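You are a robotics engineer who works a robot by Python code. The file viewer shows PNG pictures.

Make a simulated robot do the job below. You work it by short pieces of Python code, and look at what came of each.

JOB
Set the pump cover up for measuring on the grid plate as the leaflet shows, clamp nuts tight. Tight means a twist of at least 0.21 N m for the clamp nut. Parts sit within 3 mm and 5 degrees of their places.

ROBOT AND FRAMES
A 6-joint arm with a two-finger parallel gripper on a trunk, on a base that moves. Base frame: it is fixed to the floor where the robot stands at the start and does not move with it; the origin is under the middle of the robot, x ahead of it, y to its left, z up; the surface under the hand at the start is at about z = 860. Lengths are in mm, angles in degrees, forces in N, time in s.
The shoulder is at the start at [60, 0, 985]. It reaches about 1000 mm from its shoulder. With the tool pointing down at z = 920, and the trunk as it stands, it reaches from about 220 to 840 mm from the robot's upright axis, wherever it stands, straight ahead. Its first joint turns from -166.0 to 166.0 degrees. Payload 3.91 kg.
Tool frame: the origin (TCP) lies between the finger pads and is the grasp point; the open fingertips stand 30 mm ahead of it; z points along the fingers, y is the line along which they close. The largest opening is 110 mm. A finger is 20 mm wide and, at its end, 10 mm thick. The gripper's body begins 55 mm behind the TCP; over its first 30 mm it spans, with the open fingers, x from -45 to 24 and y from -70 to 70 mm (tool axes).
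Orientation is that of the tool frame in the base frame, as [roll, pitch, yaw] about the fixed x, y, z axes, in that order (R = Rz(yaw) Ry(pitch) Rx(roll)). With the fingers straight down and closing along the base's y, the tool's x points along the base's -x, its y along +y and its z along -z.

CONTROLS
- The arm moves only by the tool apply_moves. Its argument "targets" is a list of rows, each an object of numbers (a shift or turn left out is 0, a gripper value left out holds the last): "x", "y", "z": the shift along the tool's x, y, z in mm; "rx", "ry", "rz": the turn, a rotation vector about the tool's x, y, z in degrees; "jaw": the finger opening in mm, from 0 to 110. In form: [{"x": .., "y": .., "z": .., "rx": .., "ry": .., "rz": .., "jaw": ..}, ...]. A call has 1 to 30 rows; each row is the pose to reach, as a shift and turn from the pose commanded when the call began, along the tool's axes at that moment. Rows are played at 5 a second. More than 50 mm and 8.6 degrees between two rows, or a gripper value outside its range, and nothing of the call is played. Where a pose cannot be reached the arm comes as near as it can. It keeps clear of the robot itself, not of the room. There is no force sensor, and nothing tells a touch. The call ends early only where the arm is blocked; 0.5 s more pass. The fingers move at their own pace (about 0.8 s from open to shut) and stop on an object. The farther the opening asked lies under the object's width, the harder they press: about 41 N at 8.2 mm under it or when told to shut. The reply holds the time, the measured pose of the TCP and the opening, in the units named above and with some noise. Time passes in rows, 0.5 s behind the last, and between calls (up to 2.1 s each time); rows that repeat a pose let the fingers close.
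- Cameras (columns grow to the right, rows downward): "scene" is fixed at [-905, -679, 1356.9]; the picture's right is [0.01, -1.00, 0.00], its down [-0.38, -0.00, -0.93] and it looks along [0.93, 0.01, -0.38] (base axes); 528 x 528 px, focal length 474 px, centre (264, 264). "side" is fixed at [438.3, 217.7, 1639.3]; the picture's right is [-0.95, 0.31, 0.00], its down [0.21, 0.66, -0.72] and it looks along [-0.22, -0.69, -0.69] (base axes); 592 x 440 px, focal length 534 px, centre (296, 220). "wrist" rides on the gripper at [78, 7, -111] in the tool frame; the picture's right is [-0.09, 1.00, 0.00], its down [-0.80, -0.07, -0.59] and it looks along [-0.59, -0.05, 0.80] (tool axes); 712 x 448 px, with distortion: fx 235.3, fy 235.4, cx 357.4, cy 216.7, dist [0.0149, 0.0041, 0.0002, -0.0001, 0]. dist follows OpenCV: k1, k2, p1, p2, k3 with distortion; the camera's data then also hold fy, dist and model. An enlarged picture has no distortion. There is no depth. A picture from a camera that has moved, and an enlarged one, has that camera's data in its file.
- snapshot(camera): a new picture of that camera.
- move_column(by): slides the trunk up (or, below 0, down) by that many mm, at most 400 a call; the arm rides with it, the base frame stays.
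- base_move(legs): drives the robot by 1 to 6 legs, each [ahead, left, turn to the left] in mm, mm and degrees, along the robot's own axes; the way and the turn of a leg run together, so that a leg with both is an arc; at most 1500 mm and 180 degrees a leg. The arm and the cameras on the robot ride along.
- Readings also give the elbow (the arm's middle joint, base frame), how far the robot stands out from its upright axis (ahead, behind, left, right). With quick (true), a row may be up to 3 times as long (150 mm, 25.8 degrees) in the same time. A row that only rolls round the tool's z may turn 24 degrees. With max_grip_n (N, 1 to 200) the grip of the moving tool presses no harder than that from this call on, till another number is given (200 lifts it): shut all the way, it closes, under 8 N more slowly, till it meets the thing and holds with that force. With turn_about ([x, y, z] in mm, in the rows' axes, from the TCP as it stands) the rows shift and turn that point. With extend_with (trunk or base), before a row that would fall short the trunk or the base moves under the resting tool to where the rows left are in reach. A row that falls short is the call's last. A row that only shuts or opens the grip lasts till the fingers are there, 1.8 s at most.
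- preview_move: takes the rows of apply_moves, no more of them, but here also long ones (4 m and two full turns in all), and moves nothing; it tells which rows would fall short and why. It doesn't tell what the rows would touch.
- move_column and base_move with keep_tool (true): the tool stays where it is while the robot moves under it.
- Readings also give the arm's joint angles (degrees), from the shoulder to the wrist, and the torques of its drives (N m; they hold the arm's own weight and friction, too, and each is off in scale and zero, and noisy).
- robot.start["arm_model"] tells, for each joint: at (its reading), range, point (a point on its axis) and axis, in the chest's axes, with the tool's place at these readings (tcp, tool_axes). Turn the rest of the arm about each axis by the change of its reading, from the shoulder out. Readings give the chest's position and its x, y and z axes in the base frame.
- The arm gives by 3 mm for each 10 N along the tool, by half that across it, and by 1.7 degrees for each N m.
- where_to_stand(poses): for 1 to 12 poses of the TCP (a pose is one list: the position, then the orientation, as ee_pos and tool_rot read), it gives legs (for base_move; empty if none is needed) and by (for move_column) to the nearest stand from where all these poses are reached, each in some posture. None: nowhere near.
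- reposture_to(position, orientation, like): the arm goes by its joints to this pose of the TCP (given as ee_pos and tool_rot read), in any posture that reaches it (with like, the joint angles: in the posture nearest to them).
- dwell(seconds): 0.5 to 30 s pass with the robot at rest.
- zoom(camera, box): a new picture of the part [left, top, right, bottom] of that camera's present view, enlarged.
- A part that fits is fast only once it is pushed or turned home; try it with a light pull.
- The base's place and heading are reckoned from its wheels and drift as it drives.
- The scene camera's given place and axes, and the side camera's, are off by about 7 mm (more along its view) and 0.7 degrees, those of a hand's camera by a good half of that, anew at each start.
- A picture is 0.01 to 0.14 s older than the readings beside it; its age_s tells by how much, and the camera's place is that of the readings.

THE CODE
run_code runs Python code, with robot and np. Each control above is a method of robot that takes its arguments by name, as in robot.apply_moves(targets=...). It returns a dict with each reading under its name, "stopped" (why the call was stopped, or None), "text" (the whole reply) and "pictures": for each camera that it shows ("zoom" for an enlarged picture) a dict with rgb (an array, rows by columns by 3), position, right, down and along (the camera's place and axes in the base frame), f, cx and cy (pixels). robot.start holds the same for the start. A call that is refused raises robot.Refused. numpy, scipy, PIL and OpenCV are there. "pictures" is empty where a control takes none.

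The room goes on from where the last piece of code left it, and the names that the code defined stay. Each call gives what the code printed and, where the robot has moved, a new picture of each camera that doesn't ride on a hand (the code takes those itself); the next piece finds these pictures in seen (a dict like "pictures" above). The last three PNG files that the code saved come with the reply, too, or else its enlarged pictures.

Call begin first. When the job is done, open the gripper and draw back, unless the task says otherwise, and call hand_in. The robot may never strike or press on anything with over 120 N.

Request:
begin()

```text
The code runs in /workdir/runs/start0.
clock: 0.0
ee_pos: [-19.9, -598.0, 1193.6]
tool_rot: [180.0, 0.1, 179.8]
opening: 110.0
joint angles: [91.3, 39.9, 0.0, 33.8, 0.0, 106.2, -91.3]
joint torques: [1.24, -21.1, -0.17, -13.45, -1.17, 0.07, 0.0]
elbow: [52.9, -238.5, 1348.6]
trunk travel left (down, up): [-400.0, 140.0]
robot x, y, heading: [-2.2, 1.2, 0.0]
stands out: [280.0, 280.0, 280.0, 668.0]
chest position: [-0.3, -2.2, 984.5]
chest axes: [[1.0, 0.0, 0.0007], [0.0, 1.0, 0.0021], [-0.0007, -0.0021, 1.0]]
at 0 s; pictures: scene, side
```

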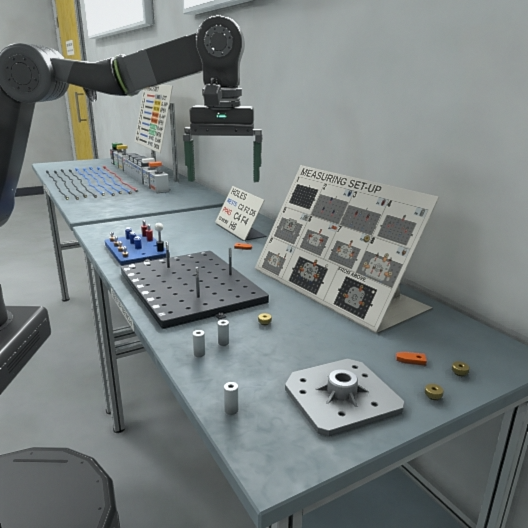

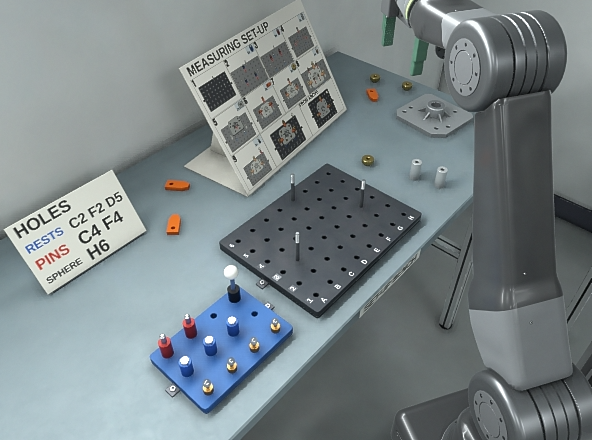

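```python
from PIL import Image
import cv2, json
print({k:v for k,v in robot.start.items() if k not in('pictures','text')})
def save(p,name,scale=1):
    im=Image.fromarray(p['rgb'] if isinstance(p,dict) else p)
    if scale!=1: im=im.resize((int(im.width*scale),int(im.height*scale)),Image.LANCZOS)
    im.save(name)
z=robot.zoom(camera='scene',box=[250,155,440,345]); save(z['pictures']['zoom'],'z1.png'); print(z['pictures']['zoom']['rgb'].shape)
z=robot.zoom(camera='side',box=[170,0,360,200]); save(z['pictures']['zoom'],'z2.png')
w=robot.snapshot(camera='wrist'); save(w['pictures']['wrist'],'w.png',1.5)
print({k:v for k,v in w['pictures']['wrist'].items() if k!='rgb'})
print(w['text'])
```

```text
{'stopped': None, 'clock': 0.0, 'ee_pos': [-19.9, -598.0, 1193.6], 'tool_rot': [180.0, 0.1, 179.8], 'opening': 110.0, 'joint angles': [91.3, 39.9, 0.0, 33.8, 0.0, 106.2, -91.3], 'joint torques': [1.24, -21.1, -0.17, -13.45, -1.17, 0.07, 0.0], 'elbow': [52.9, -238.5, 1348.6], 'trunk travel left (down, up)': [-400.0, 140.0], 'robot x, y, heading': [-2.2, 1.2, 0.0], 'stands out': [280.0, 280.0, 280.0, 668.0], 'chest position': [-0.3, -2.2, 984.5], 'chest axes': [[1.0, 0.0, 0.0007], [0.0, 1.0, 0.0021], [-0.0007, -0.0021, 1.0]], 'arm_model': {'at': [91.34, 39.93, 0.0, 33.79, -0.04, 106.18, -91.3], 'range': [[-164.0, 164.0], [-84.0, 118.0], [0.0, 0.0], [2.0, 152.0], [-164.0, 164.0], [-115.0, 115.0], [-172.0, 172.0]], 'point': [[60.5, 1.7, -179.9], [60.6, 2.0, 0.1], [58.8, -80.5, 99.2], [55.3, -234.8, 362.4], [52.4, -359.4, 347.0], [-18.2, -592.6, 416.2], [-18.3, -592.9, 346.2]], 'axis': [[-0.0007, -0.0021, -1.0], [0.9997, -0.0235, -0.0006], [0.0, 0.0, 0.0], [0.9997, -0.0235, -0.0006], [-0.0223, -0.9591, 0.2823], [0.9997, -0.0237, -0.0013], [-0.0014, -0.0038, -1.0]], 'slides': [False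, False, False, False, False, False, False], 'tcp': [-18.5, -593.4, 211.2], 'tool_axes': [[-1.0, 0.0011, 0.0014], [0.0011, 1.0, -0.0038], [-0.0014, -0.0038, -1.0]]}}
(528, 528, 3)
{'position': array([ -97.7, -592.8, 1304.9]), 'right': array([ 8.820e-02,  9.961e-01, -8.000e-04]), 'down': array([ 0.8014, -0.0705,  0.594 ]), 'along': array([ 0.5916, -0.053 , -0.8045]), 'f': 235.3, 'cx': 357.4, 'cy': 216.7, 'fy': 235.4, 'dist': array([ 0.0149,  0.0041,  0.0002, -0.0001,  0.    ]), 'model': 'radial', 'age_s': 0.103}
taken
at 0 s; pictures: z1.png, z2.png, w.png
```

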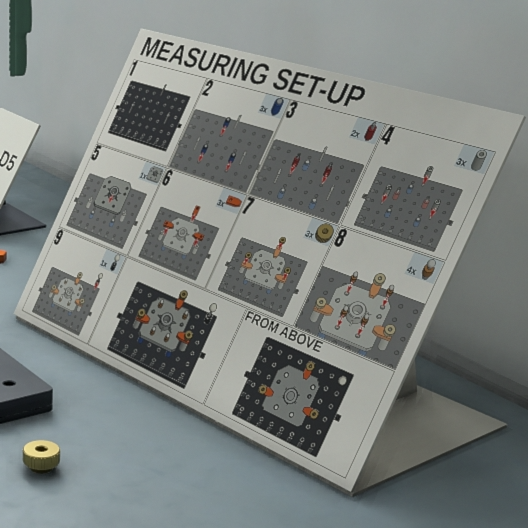

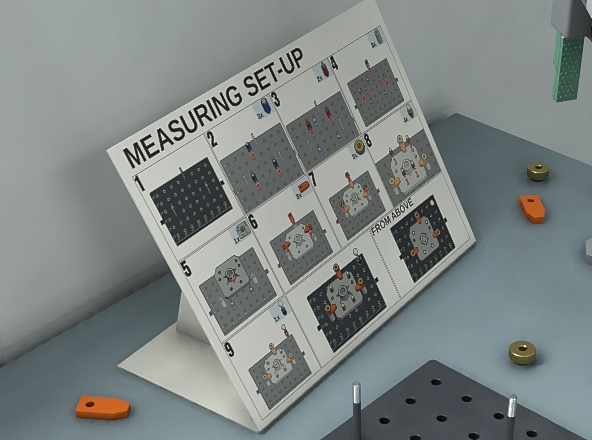

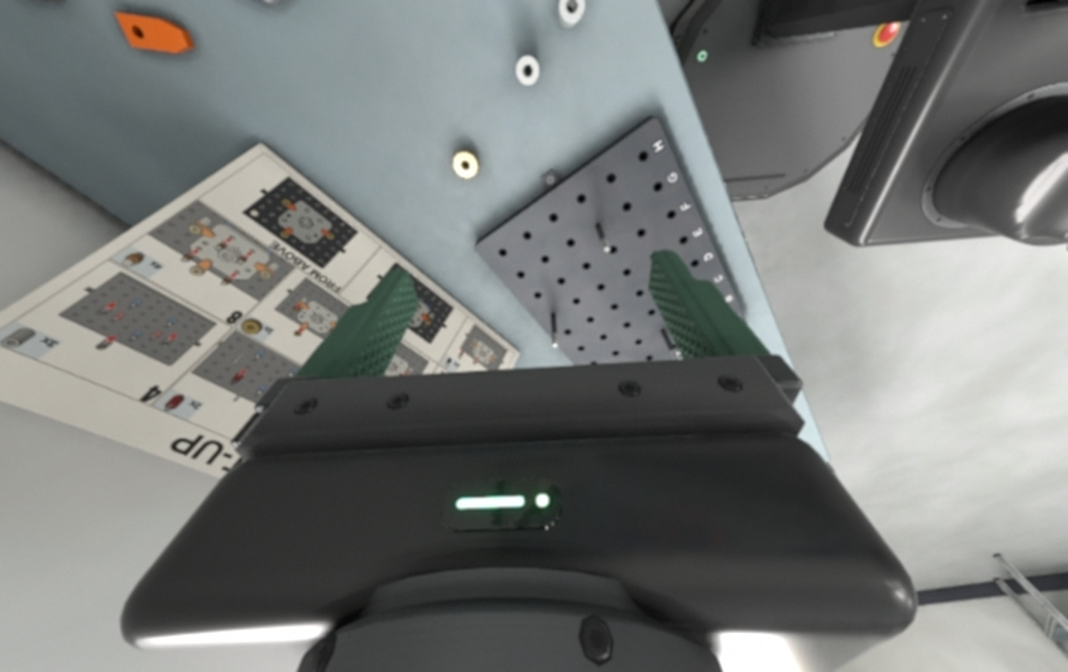

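```python
def zm(cam,box,name=None,scale=1):
    p=robot.zoom(camera=cam,box=[float(b) for b in box])['pictures']['zoom']
    if name: save(p,name,scale)
    return p
zm('scene',[280,170,368,258],'z1.png',2)
zm('scene',[345,185,433,273],'z2.png',2)
zm('scene',[325,240,413,328],'z3.png',2)
```

```text
at 0 s; pictures: z1.png, z2.png, z3.png
```

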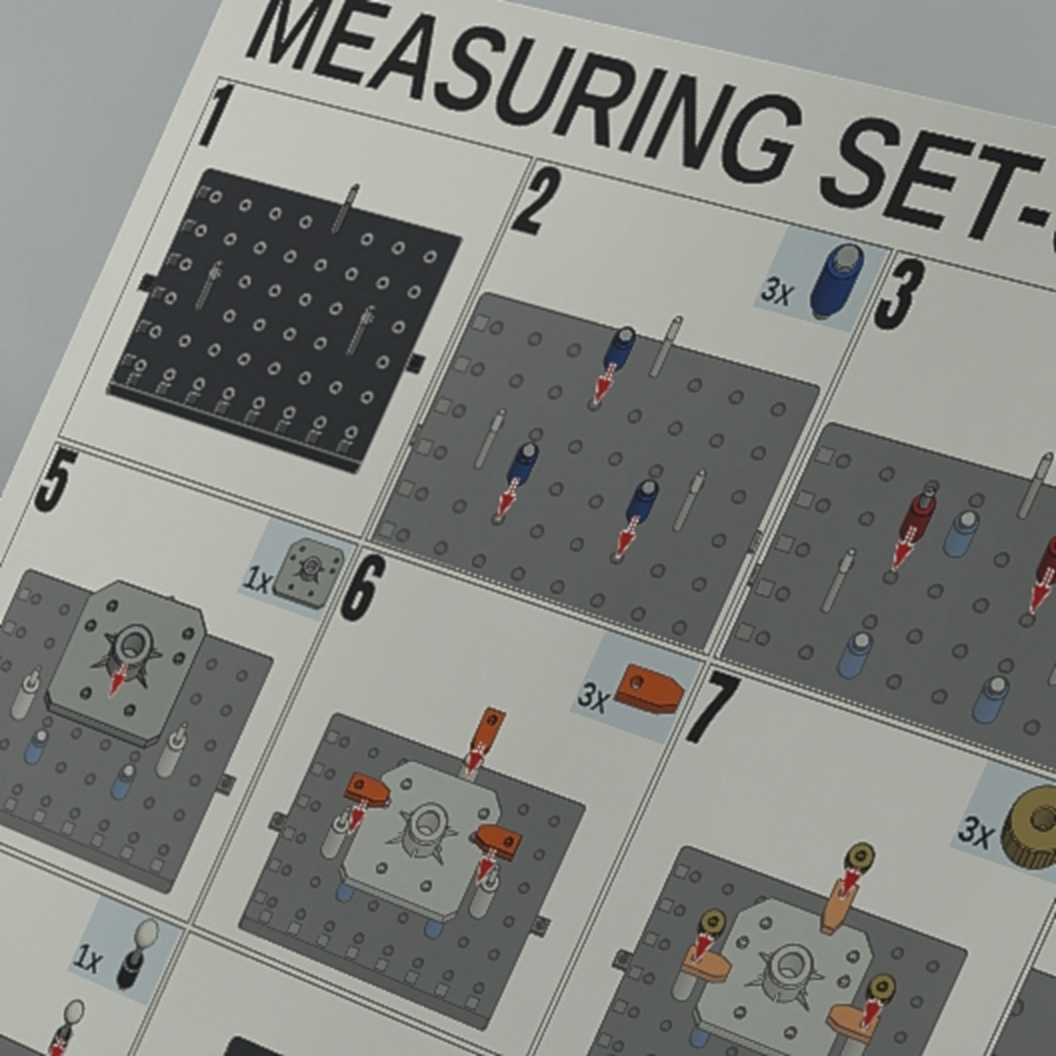

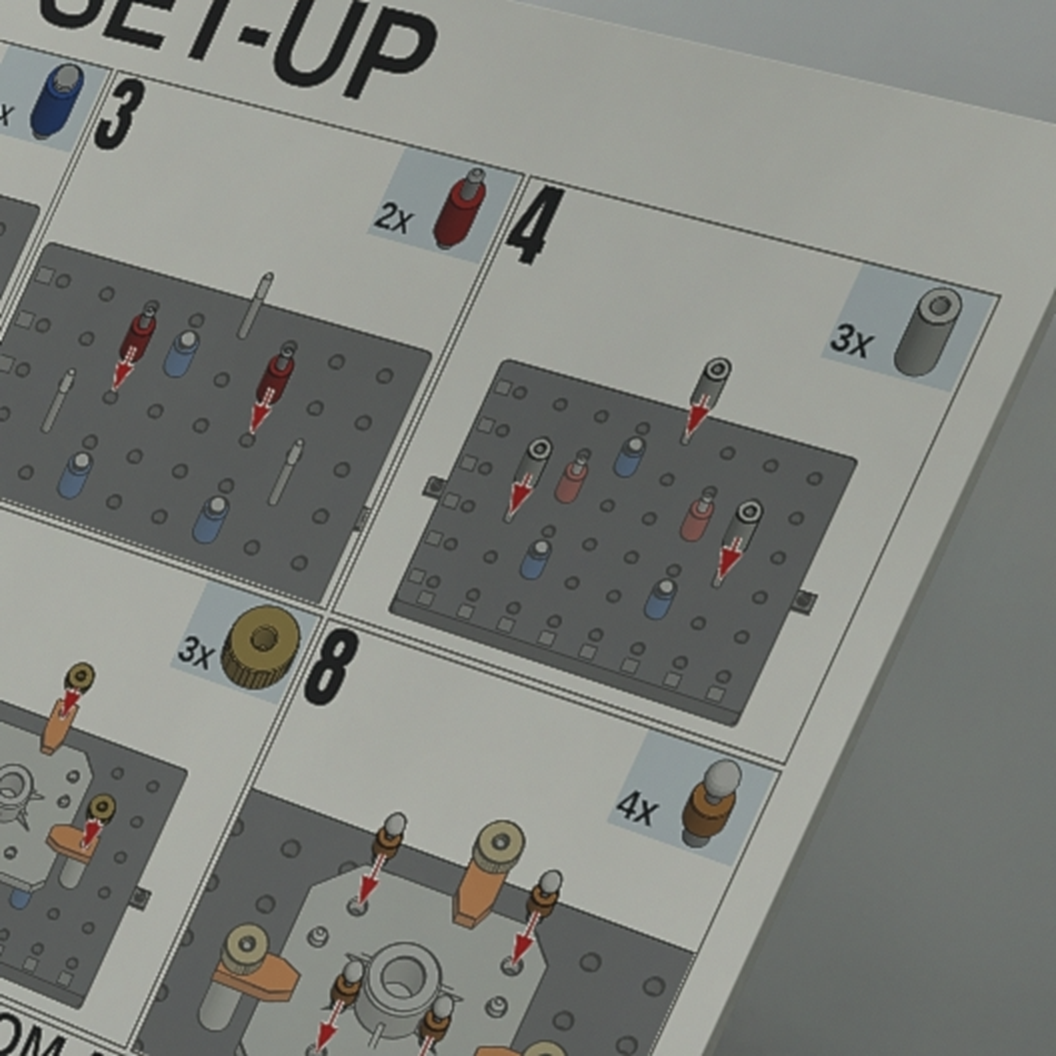

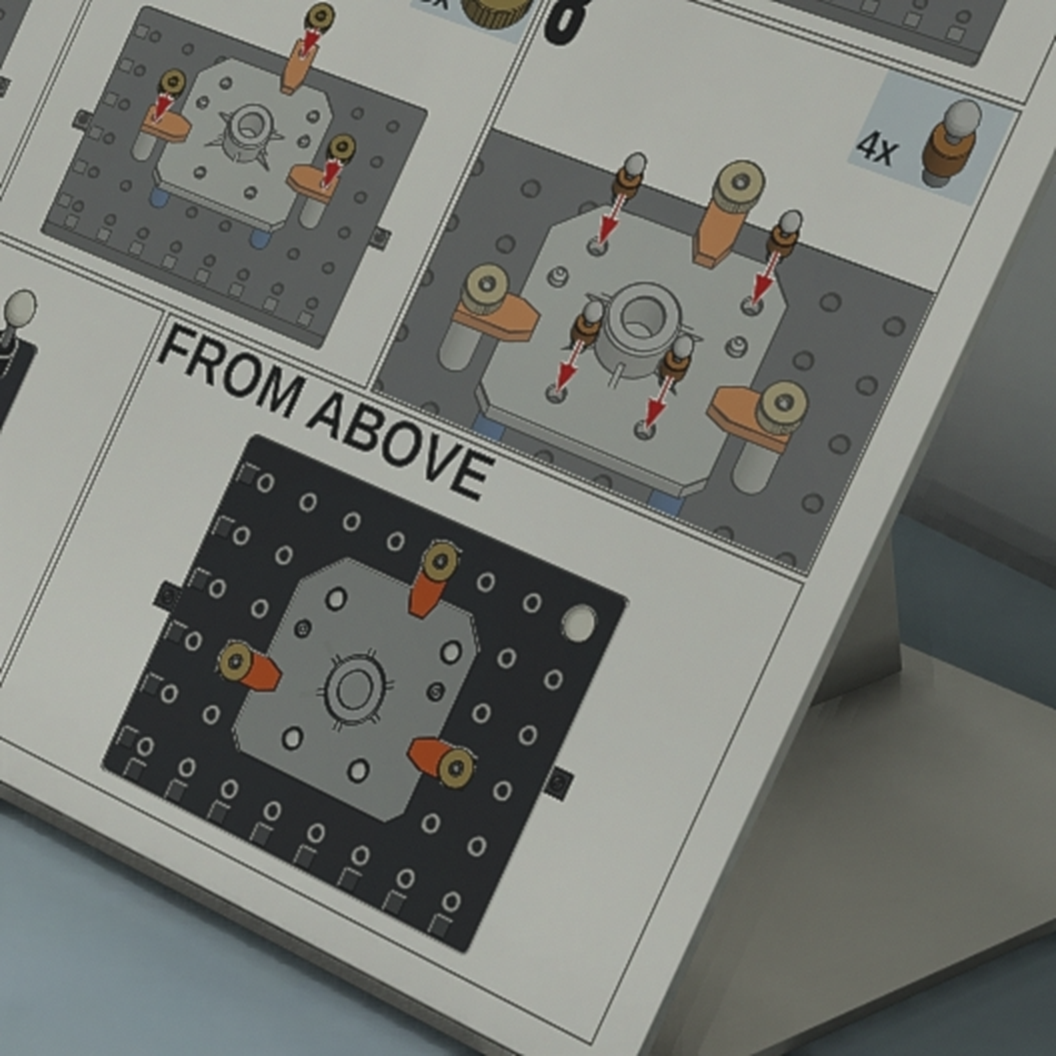

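```python
zm('scene',[255,225,343,313],'z1.png',2)
zm('side',[140,255,310,420],'z2.png',2)
zm('side',[0,160,200,310],'z3.png',1.5)
```

```text
at 0 s; pictures: z1.png, z2.png, z3.png
```

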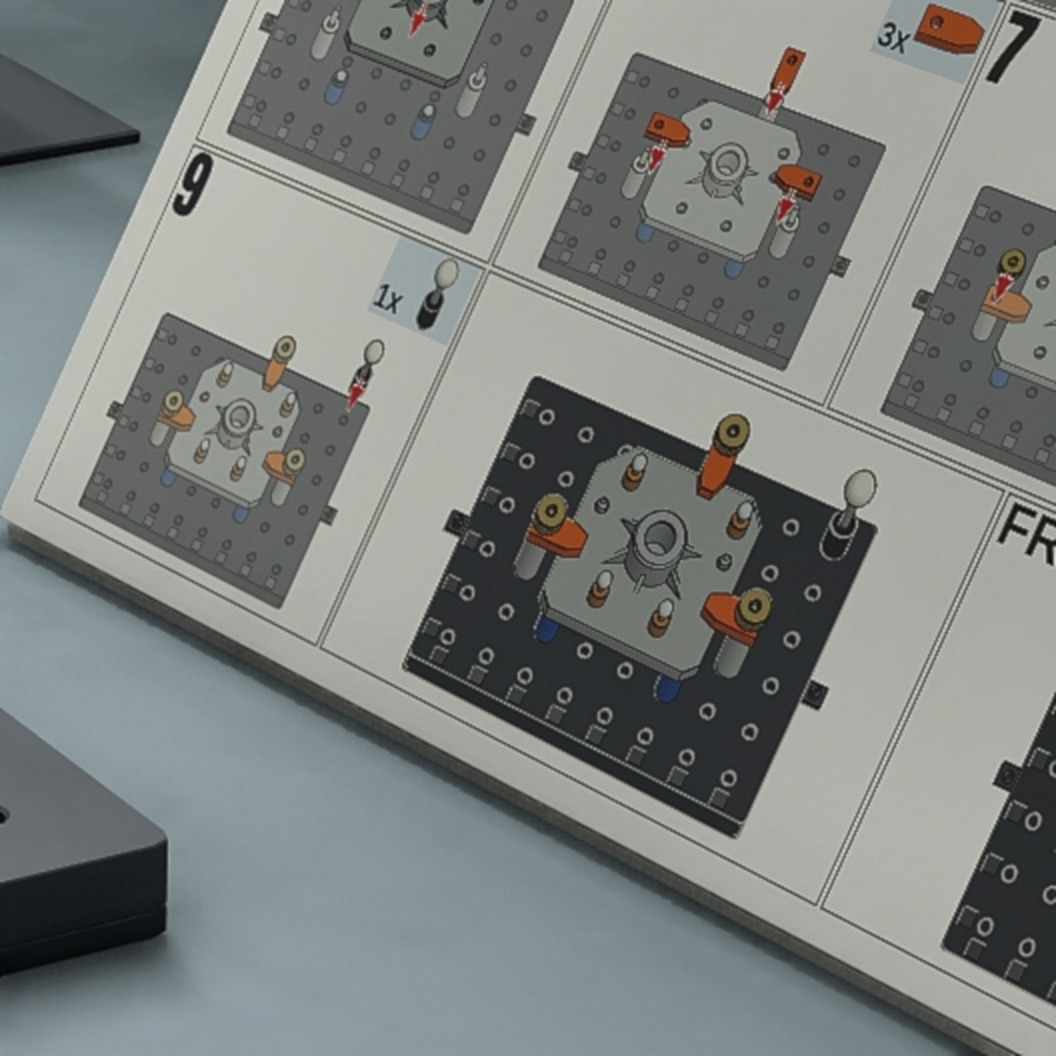

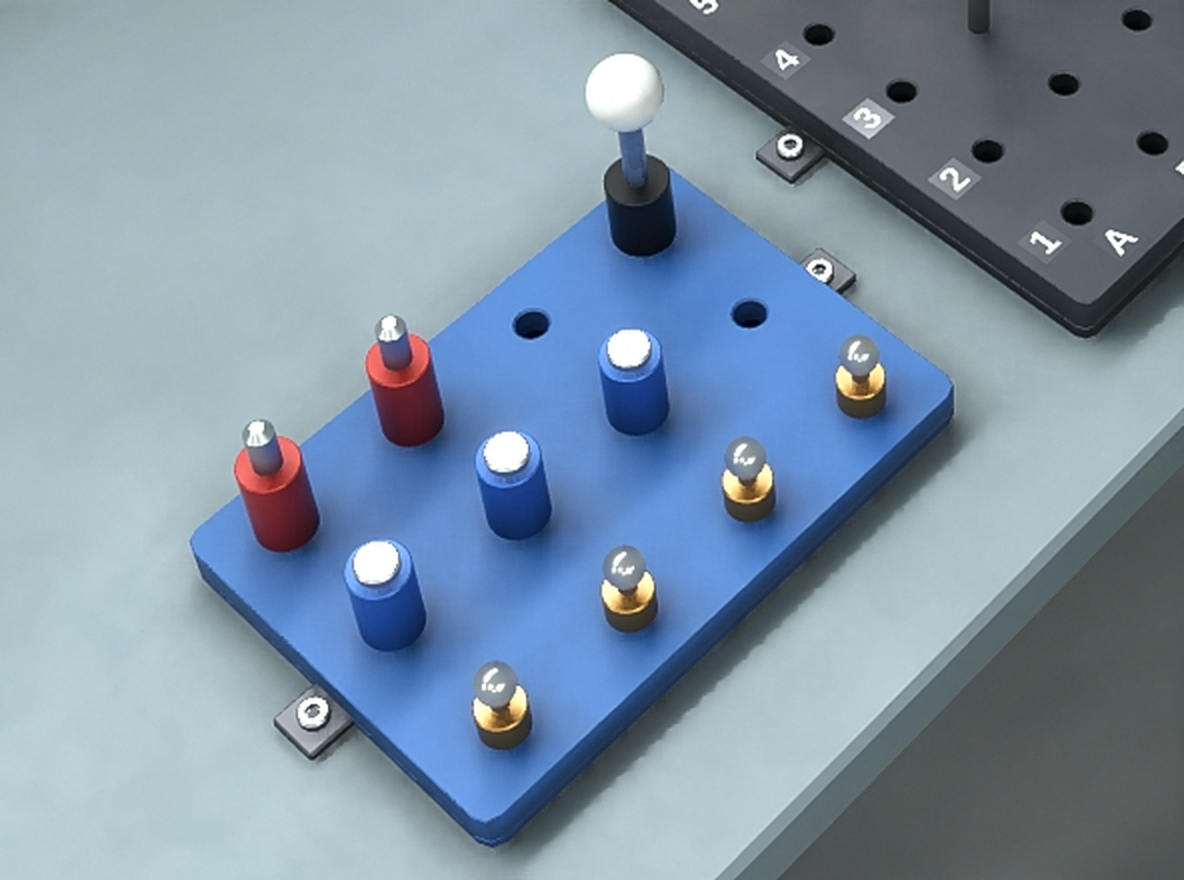

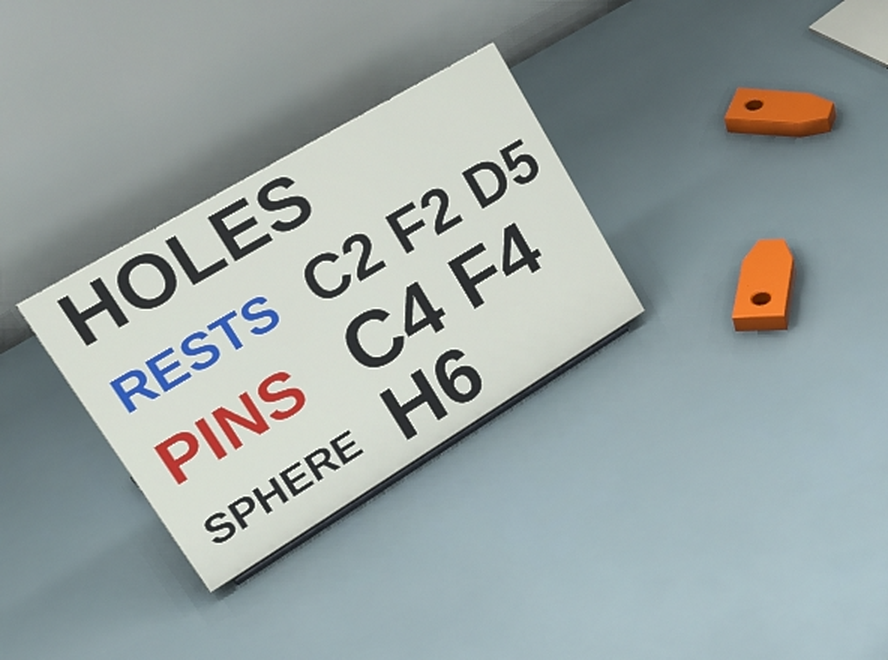

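```python
zm('side',[210,150,430,320],'z1.png',2)
zm('scene',[275,335,475,445],'z2.png',2)
zm('scene',[170,290,290,420],'z3.png',2)
```

```text
at 0 s; pictures: z1.png, z2.png, z3.png
```

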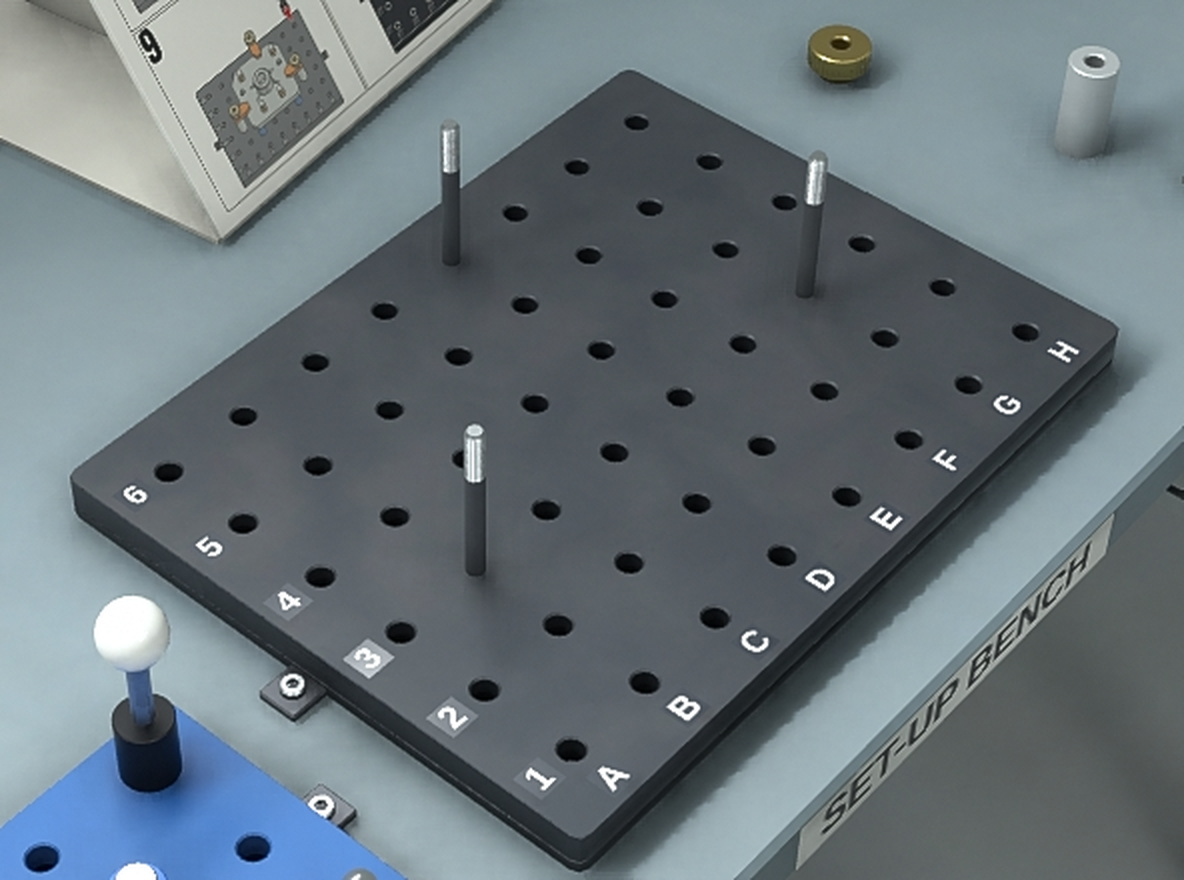

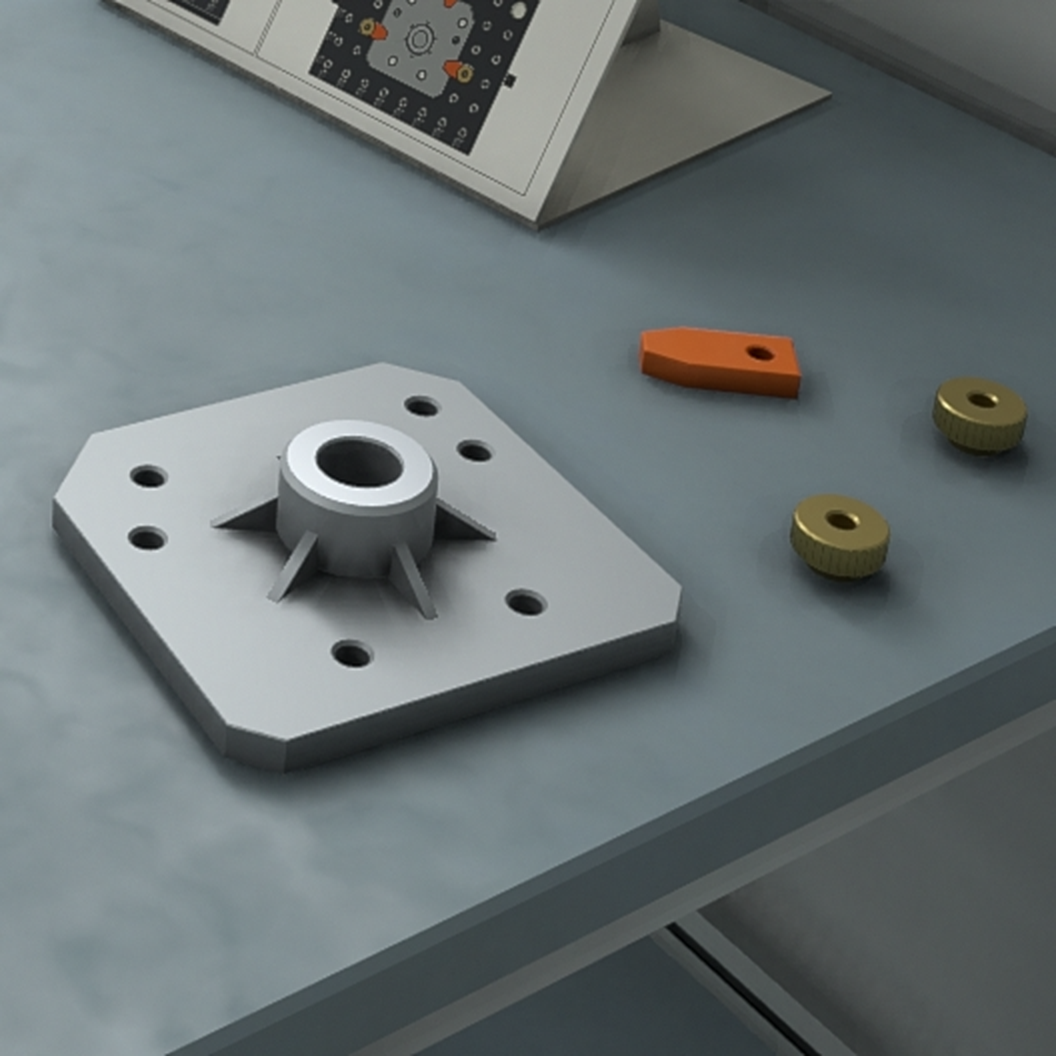

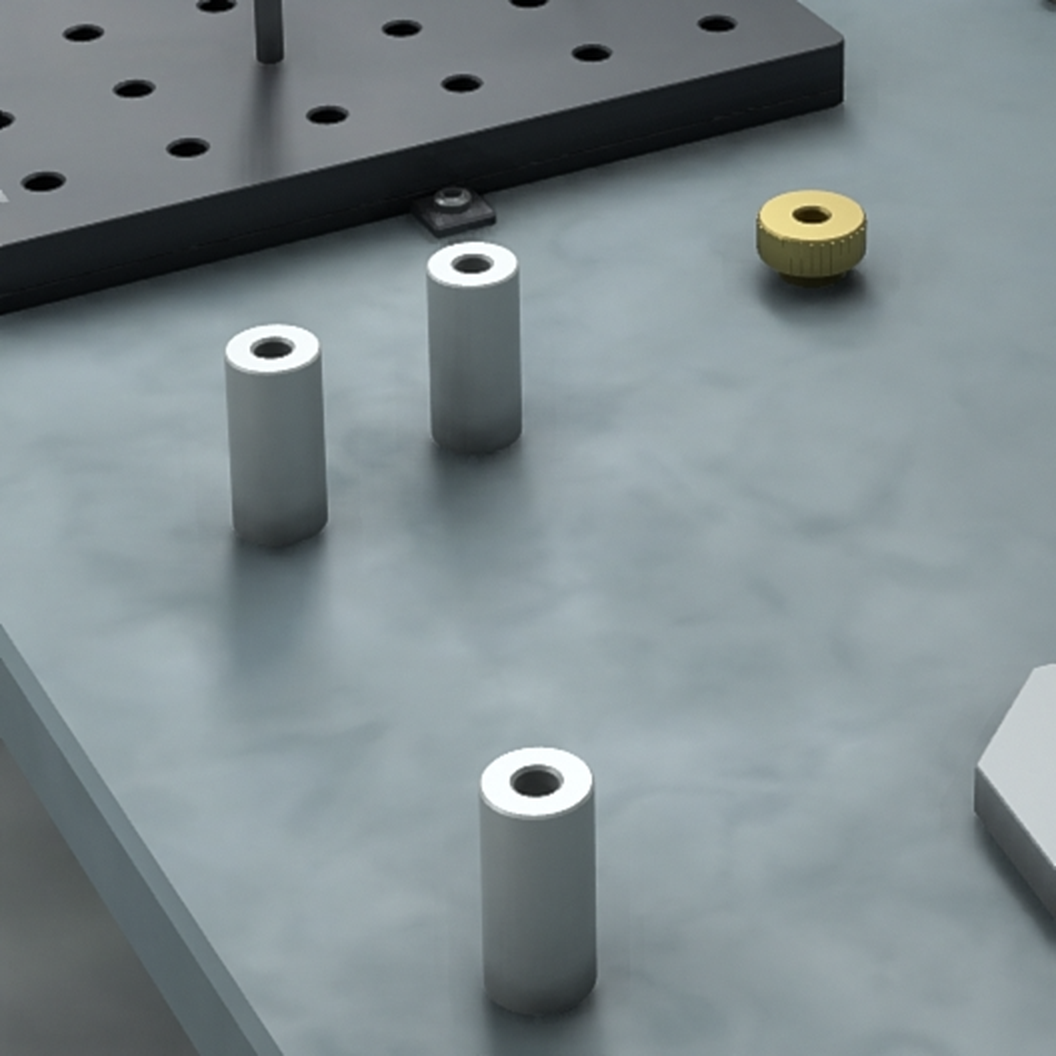

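```python
from scipy.spatial.transform import Rotation as Rot
from scipy.optimize import least_squares
import time, pickle
np.set_printoptions(precision=2,suppress=True,linewidth=160)
def camR(p): return np.array([p['right'],p['down'],p['along']],float).T
def ray(p,u,v):
    fx=p['f']; fy=p.get('fy',fx)
    if p.get('dist') is not None:
        K=np.array([[fx,0,p['cx']],[0,fy,p['cy']],[0,0,1]])
        x,y=cv2.undistortPoints(np.array([[[u,v]]],float),K,np.array(p['dist'],float))[0,0]
    else: x=(u-p['cx'])/fx; y=(v-p['cy'])/fy
    d=camR(p)@np.array([x,y,1.]); return np.array(p['position'],float),d/np.linalg.norm(d)
def atz(p,u,v,z):
    o,d=ray(p,u,v); return o+d*(z-o[2])/d[2]
def proj(p,X):
    X=np.atleast_2d(X); c=(X-np.array(p['position']))@camR(p)
    x=c[:,0]/c[:,2]; y=c[:,1]/c[:,2]
    if p.get('dist') is not None:
        k1,k2,p1,p2,k3=p['dist']; r2=x*x+y*y; s=1+k1*r2+k2*r2*r2+k3*r2**3
        x,y=x*s+2*p1*x*y+p2*(r2+2*x*x), y*s+p1*(r2+2*y*y)+2*p2*x*y
    return np.stack([x*p['f']+p['cx'],y*p.get('fy',p['f'])+p['cy']],1)
def tri(rays):
    A=np.zeros((3,3));b=np.zeros(3)
    for o,d in rays:
        M=np.eye(3)-np.outer(d,d);A+=M;b+=M@o
    X=np.linalg.solve(A,b)
    return X,[float(np.linalg.norm((np.eye(3)-np.outer(d,d))@(X-o))) for o,d in rays]
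sc=robot.snapshot(camera='scene')['pictures']['scene']; sd=robot.snapshot(camera='side')['pictures']['side']
print({k:v for k,v in sc.items() if k!='rgb'}); print({k:v for k,v in sd.items() if k!='rgb'})
zp=zm('side',[210,150,430,320]); print({k:v for k,v in zp.items() if k!='rgb'})
for n,a,b in [('studB3 top',(166.5,243),(297.5,233)),('studG3 top',(196.5,267),(363,180.5)),('studE6',(230.5,247),(293,174.5)),('nut',(265,316),(368,158)),('sphere',(159,227),(230,272)),('boss',(343,377),(434,105))]:
    print(n,tri([ray(sc,*a),ray(sd,*b)]))
for n,(u,v) in dict(A1=(571,749),A6=(169,471),H1=(1025,332),H6=(637,122)).items():
    print(n,atz(zp,u/2,v/2,878))
for n,(u,v) in dict(cl1=(177,185),cl2=(173,223),cl3=(373,94),nut=(375,77),nut2=(407,85),rk1=(207,412),rk2=(150,358),rk3=(293,328),lf1=(246,196),lf2=(347,110),card1=(48,293),card2=(146,231)).items():
    print(n,atz(sd,u,v,865))
print(atz(sc,231,411,860),atz(sc,199,353,860),atz(sc,223,342,860))
print(tri([ray(sc,301,166),ray(sd,179,68)]),tri([ray(sc,437,194),ray(sd,301,0)]))
```

```text
{'position': array([-905. , -679. , 1356.9]), 'right': array([ 0.01, -1.  ,  0.  ]), 'down': array([-0.38, -0.  , -0.93]), 'along': array([ 0.93,  0.01, -0.38]), 'f': 474.0, 'cx': 264.0, 'cy': 264.0, 'age_s': 0.079}
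{'position': array([ 438.3,  217.7, 1639.3]), 'right': array([-0.95,  0.31,  0.  ]), 'down': array([ 0.21,  0.66, -0.72]), 'along': array([-0.22, -0.69, -0.69]), 'f': 534.3, 'cx': 296.0, 'cy': 220.0, 'age_s': 0.1}
{'position': array([ 438.3,  217.7, 1639.3]), 'right': array([-0.95,  0.31,  0.  ]), 'down': array([ 0.21,  0.66, -0.72]), 'along': array([-0.22, -0.69, -0.69]), 'f': 1382.9, 'cx': 233.9, 'cy': 181.2, 'age_s': 0.1}
studB3 top (array([ 226.81, -426.54,  953.21]), [3.797975093309211, 3.79797509330906])
studG3 top (array([  58.31, -525.35,  956.94]), [2.5595377528456806, 2.5595377528457965])
studE6 (array([ 185.65, -589.67,  955.96]), [0.8395712802316726, 0.8395712802315969])
nut (array([ -26.21, -677.45,  882.39]), [3.7227518366261485, 3.7227518366259553])
sphere (array([ 363.38, -377.15,  950.74]), [2.332887415009191, 2.3328874150090795])
boss (array([-263.64, -805.7 ,  902.15]), [5.550402434491913, 5.550402434492001])
A1 [ 220.89 -343.61  878.  ]
A6 [ 322.9 -517.1  878. ]
H1 [ -23.24 -487.82  878.  ]
H6 [  78.85 -661.72  878.  ]
cl1 [ 411.83 -742.41  865.  ]
cl2 [ 438.42 -621.92  865.  ]
cl3 [-166.71 -969.37  865.  ]
nut [ -210.59 -1054.9    865.  ]
nut2 [-278.74 -985.08  865.  ]
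rk1 [ 449.82 -190.92  865.  ]
rk2 [ 521.55 -312.28  865.  ]
rk3 [ 279.02 -296.64  865.  ]
lf1 [ 273.07 -658.54  865.  ]
lf2 [ -67.5  -915.12  865.  ]
card1 [ 683.78 -506.77  865.  ]
card2 [ 494.63 -615.15  865.  ]
[-302.35 -622.74  860.  ] [-137.6  -550.21  860.  ] [ -98.   -592.31  860.  ]
(array([ 362.25, -770.47, 1124.39]), [4.439610961801011, 4.439610961800764]) (array([   29.13, -1019.24,  1128.12]), [1.1314101270086234, 1.1314101270082761])
at 0 s; pictures: 016_zoom.png
```

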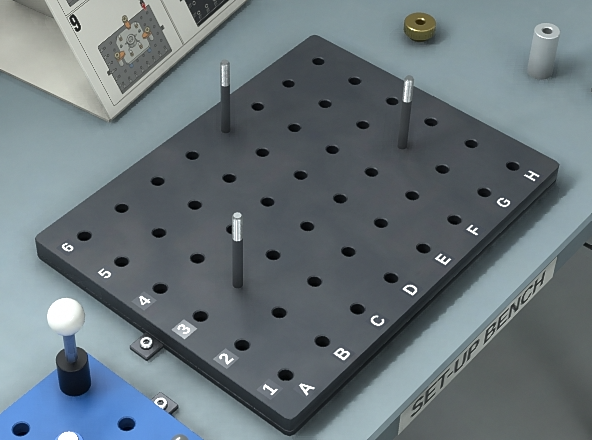

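```python
S={'r':robot.start}
def Rof(r): return Rot.from_euler('xyz',r['tool_rot'],degrees=True).as_matrix()
def Rdown(psi): return Rot.from_euler('xyz',[180,0,psi],degrees=True).as_matrix()
def cur(): return np.array(S['r']['ee_pos'],float),Rof(S['r'])
def show(r=None):
    r=r or S['r']; print('t',r['clock'],'pos',r['ee_pos'],'rot',r['tool_rot'],'open',r['opening'],'q',r['joint angles'],'tq',r['joint torques'],'stop',r['stopped'])
def rowof(p0,R0,p,R,jaw=None):
    d=R0.T@(p-p0); rv=Rot.from_matrix(R0.T@R).as_rotvec(degrees=True)
    row=dict(x=float(d[0]),y=float(d[1]),z=float(d[2]),rx=float(rv[0]),ry=float(rv[1]),rz=float(rv[2]))
    if jaw is not None: row['jaw']=float(jaw)
    return row
def play(rows,**kw):
    r=robot.apply_moves(targets=rows,**kw); S['r']=r
    if r['stopped']: print('STOPPED',r['stopped'],r['text'])
    return r
def goto(p,R=None,jaw=None,step=35,astep=7,hold=0,**kw):
    p0,R0=cur(); p=np.array(p,float)
    if R is None: R=R0
    elif np.isscalar(R): R=Rdown(R)
    rv=Rot.from_matrix(R0.T@R).as_rotvec()
    n=int(max(1,np.ceil(np.linalg.norm(p-p0)/step),np.ceil(np.degrees(np.linalg.norm(rv))/astep)))
    assert n+hold<=30,n
    rows=[rowof(p0,R0,p0+(p-p0)*k/n,R0@Rot.from_rotvec(rv*k/n).as_matrix(),jaw) for k in range(1,n+1)]
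    rows+=[rows[-1]]*hold
    return play(rows,**kw)
r=goto([120,-470,1120],120.5); show(); print(r['text']); print(r['pictures'].keys())
for i in range(5):
    w=robot.snapshot(camera='wrist'); p=w['pictures']['wrist']; print(p['position'],p['right']*100,p['along']*100)
print(w.keys())
save(p,'w.png',1.5)
```

```text
t 3.0 pos [120.0, -468.4, 1120.9] rot [-179.8, -0.4, 120.7] open 110.0 q [74.6, 21.6, 0.0, 72.7, -0.3, 85.8, -15.2] tq [0.46, -15.25, -0.26, -12.85, -1.02, 0.07, 0.05] stop None
clock: 3.0
ee_pos: [120.0, -468.4, 1120.9]
tool_rot: [-179.8, -0.4, 120.7]
opening: 110.0
joint angles: [74.6, 21.6, 0.0, 72.7, -0.3, 85.8, -15.2]
joint torques: [0.46, -15.25, -0.26, -12.85, -1.02, 0.07, 0.05]
elbow: [89.8, -106.2, 1404.3]
joints allow a turn about the tool's z of: [180.0, -150.0]
trunk travel left (down, up): [-400.0, 140.0]
robot x, y, heading: [-2.2, 1.2, 0.0]
stands out: [280.0, 280.0, 280.0, 518.0]
chest position: [-0.7, -1.8, 986.0]
chest axes: [[1.0, 0.0, 0.0002], [0.0, 1.0, 0.0014], [-0.0002, -0.0014, 1.0]]
dict_keys([])
[  87.1 -398.2 1231.9] [90.16 43.24 -0.39] [ 25.24 -53.38 -80.7 ]
[  87.1 -398.2 1231.9] [90.16 43.24 -0.39] [ 25.24 -53.38 -80.7 ]
[  87.1 -398.2 1231.9] [90.16 43.24 -0.39] [ 25.24 -53.38 -80.7 ]
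[  87.1 -398.2 1231.9] [90.16 43.24 -0.39] [ 25.24 -53.38 -80.7 ]
[  87.1 -398.2 1231.9] [90.16 43.24 -0.39] [ 25.24 -53.38 -80.7 ]
dict_keys(['stopped', 'text', 'taken', 'pictures'])
at 3 s; pictures: scene, side, w.png
```

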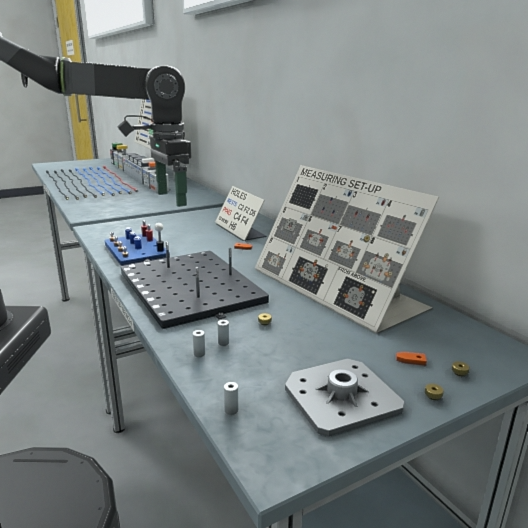

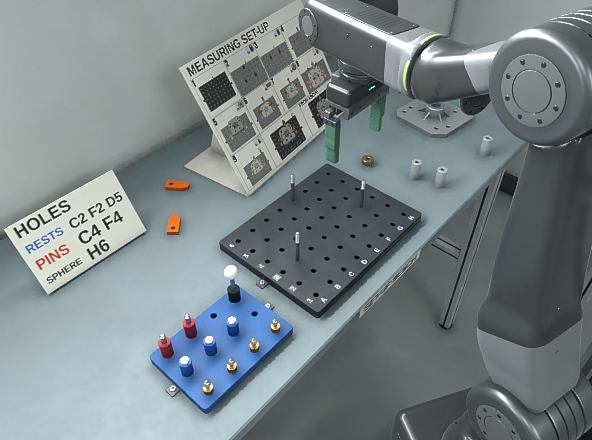

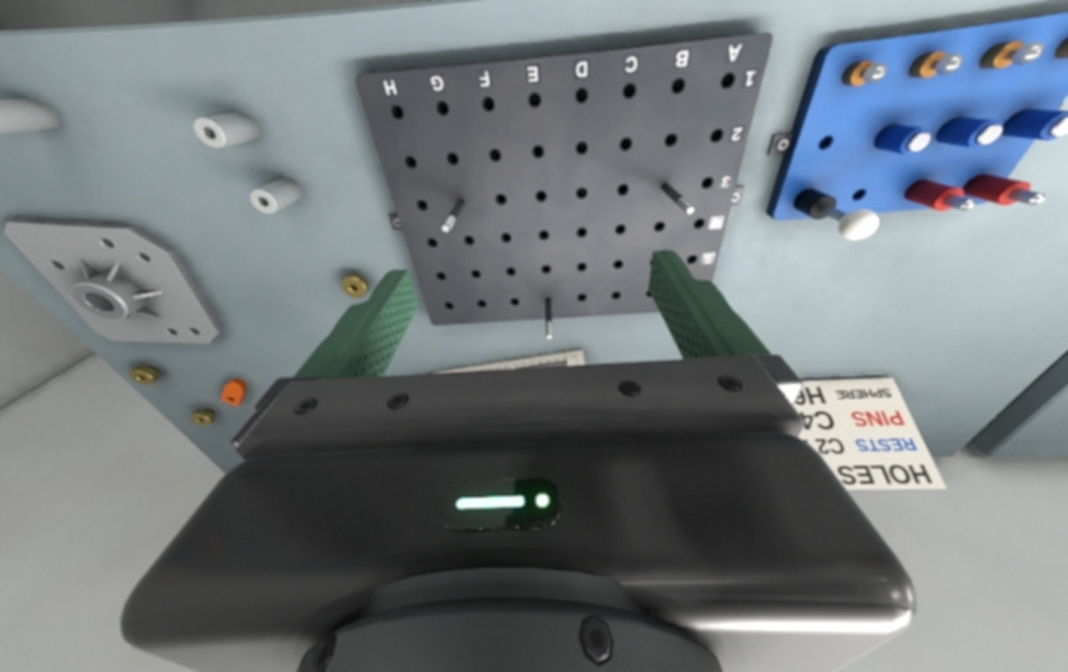

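```python
for i in range(6):
    r=robot.dwell(seconds=0.5); S['r']=r; show()
    p=robot.snapshot(camera='wrist')['pictures']['wrist']; P,R=cur()
    print('   ',R.T@(p['position']-P),R.T@p['right']*100,R.T@p['along']*100)
z=zm('wrist',[230,10,530,230],'z1.png',1.5); print({k:v for k,v in z.items() if k!='rgb'},z['rgb'].shape)
```

```text
t 3.5 pos [120.0, -468.5, 1120.9] rot [-179.8, -0.3, 120.7] open 110.0 q [74.6, 21.6, 0.0, 72.7, -0.3, 85.8, -15.2] tq [0.79, -13.6, 0.01, -13.13, -1.16, 0.04, -0.14] stop None
    [  77.74    7.16 -110.62] [-8.83 99.6  -0.01] [-59.2   -5.24  80.42]
t 4.0 pos [120.0, -468.5, 1120.9] rot [-179.8, -0.3, 120.7] open 110.0 q [74.6, 21.6, 0.0, 72.7, -0.3, 85.8, -15.2] tq [1.02, -14.21, -0.32, -13.29, -1.09, 0.0, -0.15] stop None
    [  77.74    7.16 -110.62] [-8.83 99.6  -0.01] [-59.2   -5.24  80.42]
t 4.5 pos [120.0, -468.5, 1120.9] rot [-179.8, -0.3, 120.7] open 110.0 q [74.6, 21.6, 0.0, 72.7, -0.3, 85.8, -15.2] tq [0.41, -14.05, -0.49, -14.11, -0.93, 0.16, 0.01] stop None
    [  77.74    7.16 -110.62] [-8.83 99.6  -0.01] [-59.2   -5.24  80.42]
t 5.0 pos [120.0, -468.5, 1120.9] rot [-179.8, -0.3, 120.7] open 110.0 q [74.6, 21.6, 0.0, 72.7, -0.3, 85.8, -15.2] tq [1.52, -13.72, -1.07, -13.22, -1.04, -0.09, -0.03] stop None
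    [  77.74    7.16 -110.62] [-8.83 99.6  -0.01] [-59.2   -5.24  80.42]
t 5.5 pos [120.0, -468.5, 1120.9] rot [-179.8, -0.3, 120.7] open 110.0 q [74.6, 21.6, 0.0, 72.7, -0.3, 85.8, -15.2] tq [1.47, -14.78, -1.33, -12.61, -1.16, -0.02, -0.06] stop None
    [  77.74    7.16 -110.62] [-8.83 99.6  -0.01] [-59.2   -5.24  80.42]
t 6.1 pos [120.0, -468.5, 1120.9] rot [-179.8, -0.3, 120.7] open 110.0 q [74.6, 21.6, 0.0, 72.7, -0.3, 85.8, -15.2] tq [-0.09, -14.48, -0.19, -13.29, -0.93, -0.02, 0.08] stop None
    [  77.74    7.16 -110.62] [-8.83 99.6  -0.01] [-59.2   -5.24  80.42]
{'position': array([  87.1, -398.3, 1231.9]), 'right': array([ 0.9 ,  0.43, -0.  ]), 'down': array([ 0.35, -0.73,  0.59]), 'along': array([ 0.25, -0.53, -0.81]), 'f': 486.5, 'cx': 310.1, 'cy': 421.5, 'age_s': 0.08} (449, 712, 3)
at 6 s; pictures: scene, side, z1.png
```

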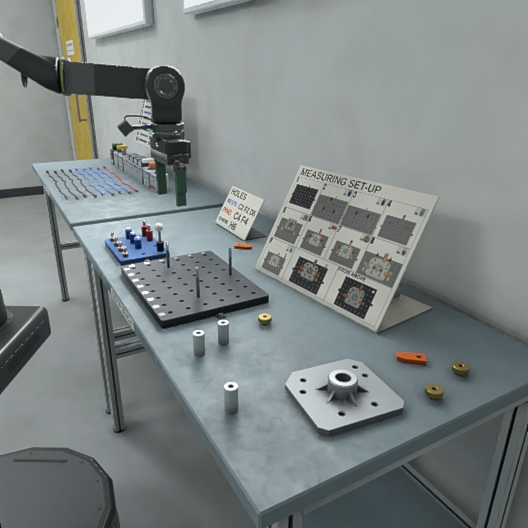

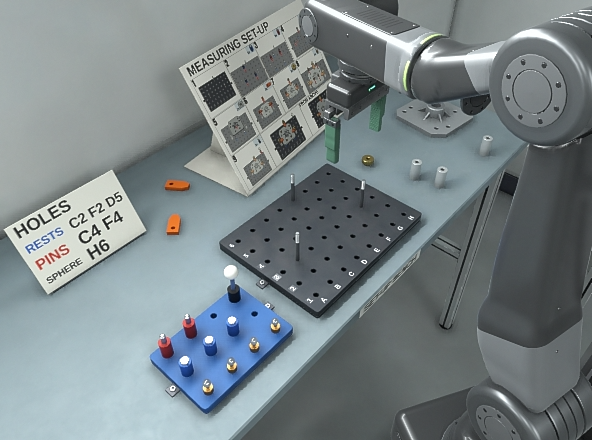

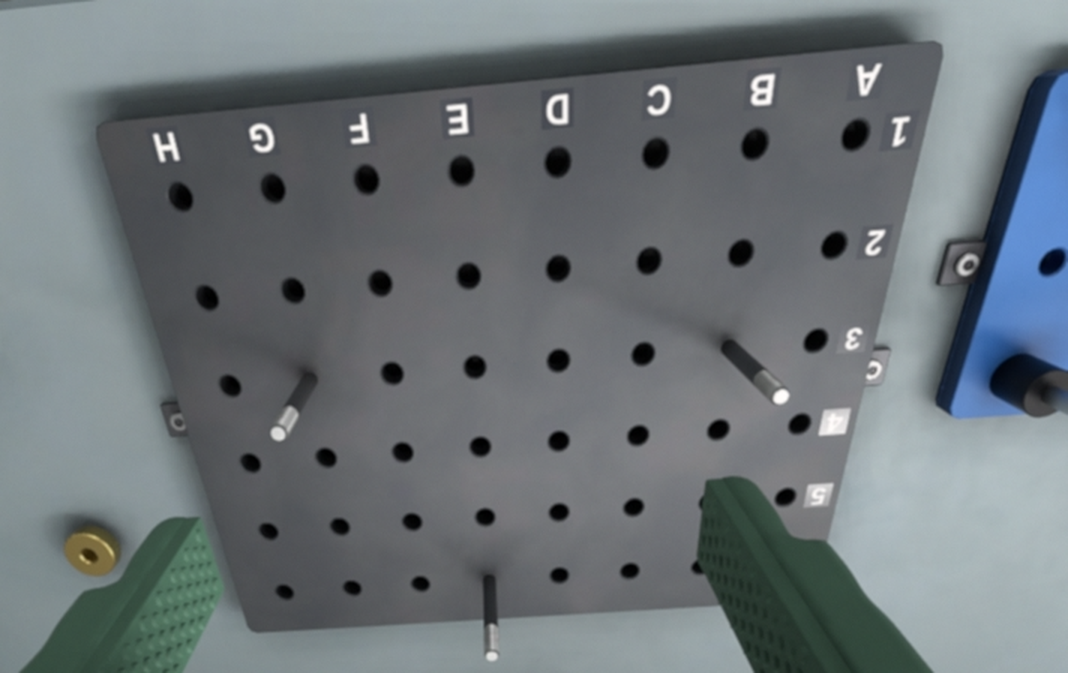

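```python
# nominal hand-eye from picture data
def nomcam():
    p=robot.snapshot(camera='wrist')['pictures']['wrist']
    U,_,Vt=np.linalg.svd(camR(p)); return np.array(p['position'],float),U@Vt,p
HE=dict(t=np.zeros(3),R=np.eye(3),off=np.zeros(2))   # correction in nominal camera frame
def mkcam(C,Rc,p,he=None):
    he=he or HE
    R=Rc@he['R']; q=dict(p); q['position']=C+Rc@he['t']; q['right'],q['down'],q['along']=R[:,0],R[:,1],R[:,2]
    if p.get('dist') is None: q['cx']=p['cx']+he['off'][0]; q['cy']=p['cy']+he['off'][1]
    q['C0']=C;q['R0']=Rc; q['raw']={k:p[k] for k in ('f','cx','cy')}
    return q
def wcam():
    C,Rc,p=nomcam(); return mkcam(C,Rc,p)
def wzoom(w,box):
    l,t,r_,b=box
    l=max(0,l);t=max(0,t);r_=min(712,r_);b=min(448,b)
    p=robot.zoom(camera='wrist',box=[float(l),float(t),float(r_),float(b)])['pictures']['zoom']
    return mkcam(w['C0'],w['R0'],p)
def wzoom_at(w,pts,margin=4,minw=118):
    uv=proj(w,pts); l,t=uv.min(0)-margin; r_,b=uv.max(0)+margin
    W=max(r_-l,(b-t)*712/448,minw); H=W*448/712; W=min(W,712);H=min(H,448)
    cx=np.clip((l+r_)/2,W/2,712-W/2); cy=np.clip((t+b)/2,H/2,448-H/2)
    return wzoom(w,[cx-W/2,cy-H/2,cx+W/2,cy+H/2])
PL=dict(o=np.array([220.,-345,882]),R=Rot.from_euler('z',210.6,degrees=True).as_matrix())
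def pl(u,v,z=0): return PL['o']+PL['R']@np.array([u,v,z],float)
def hole(n,z=0): return pl('ABCDEFGH'.index(n[0])*40,(int(n[1])-1)*40,z)
def topl(X): return (np.array(X)-PL['o'])@PL['R']
def ortho(p,c,half,res=0.1,Rp=None):
    Rp=np.eye(3) if Rp is None else Rp
    hx,hy=(half,half) if np.isscalar(half) else half
    xs=np.arange(-hx,hx+1e-6,res); ys=np.arange(hy,-hy-1e-6,-res)
    X,Y=np.meshgrid(xs,ys); P=np.array(c)+np.outer(X.ravel(),Rp[:,0])+np.outer(Y.ravel(),Rp[:,1])
    uv=proj(p,P).reshape(len(ys),len(xs),2).astype(np.float32)
    return cv2.remap(p['rgb'],uv[...,0],uv[...,1],cv2.INTER_CUBIC),X,Y
t=time.time()
w=wcam(); z=wzoom(w,[230,10,530,230]); print(time.time()-t)
im,X,Y=ortho(z,pl(140,100),(180,140),0.4,PL['R']); im=im.copy()
for i in range(8):
    for j in range(6):
        cv2.circle(im,(int((i*40-140+180)/0.4),int((140-(j*40-100))/0.4)),2,(255,0,0),-1)
save(im,'o.png')
```

```text
1.6215288639068604
at 6 s; pictures: o.png
```

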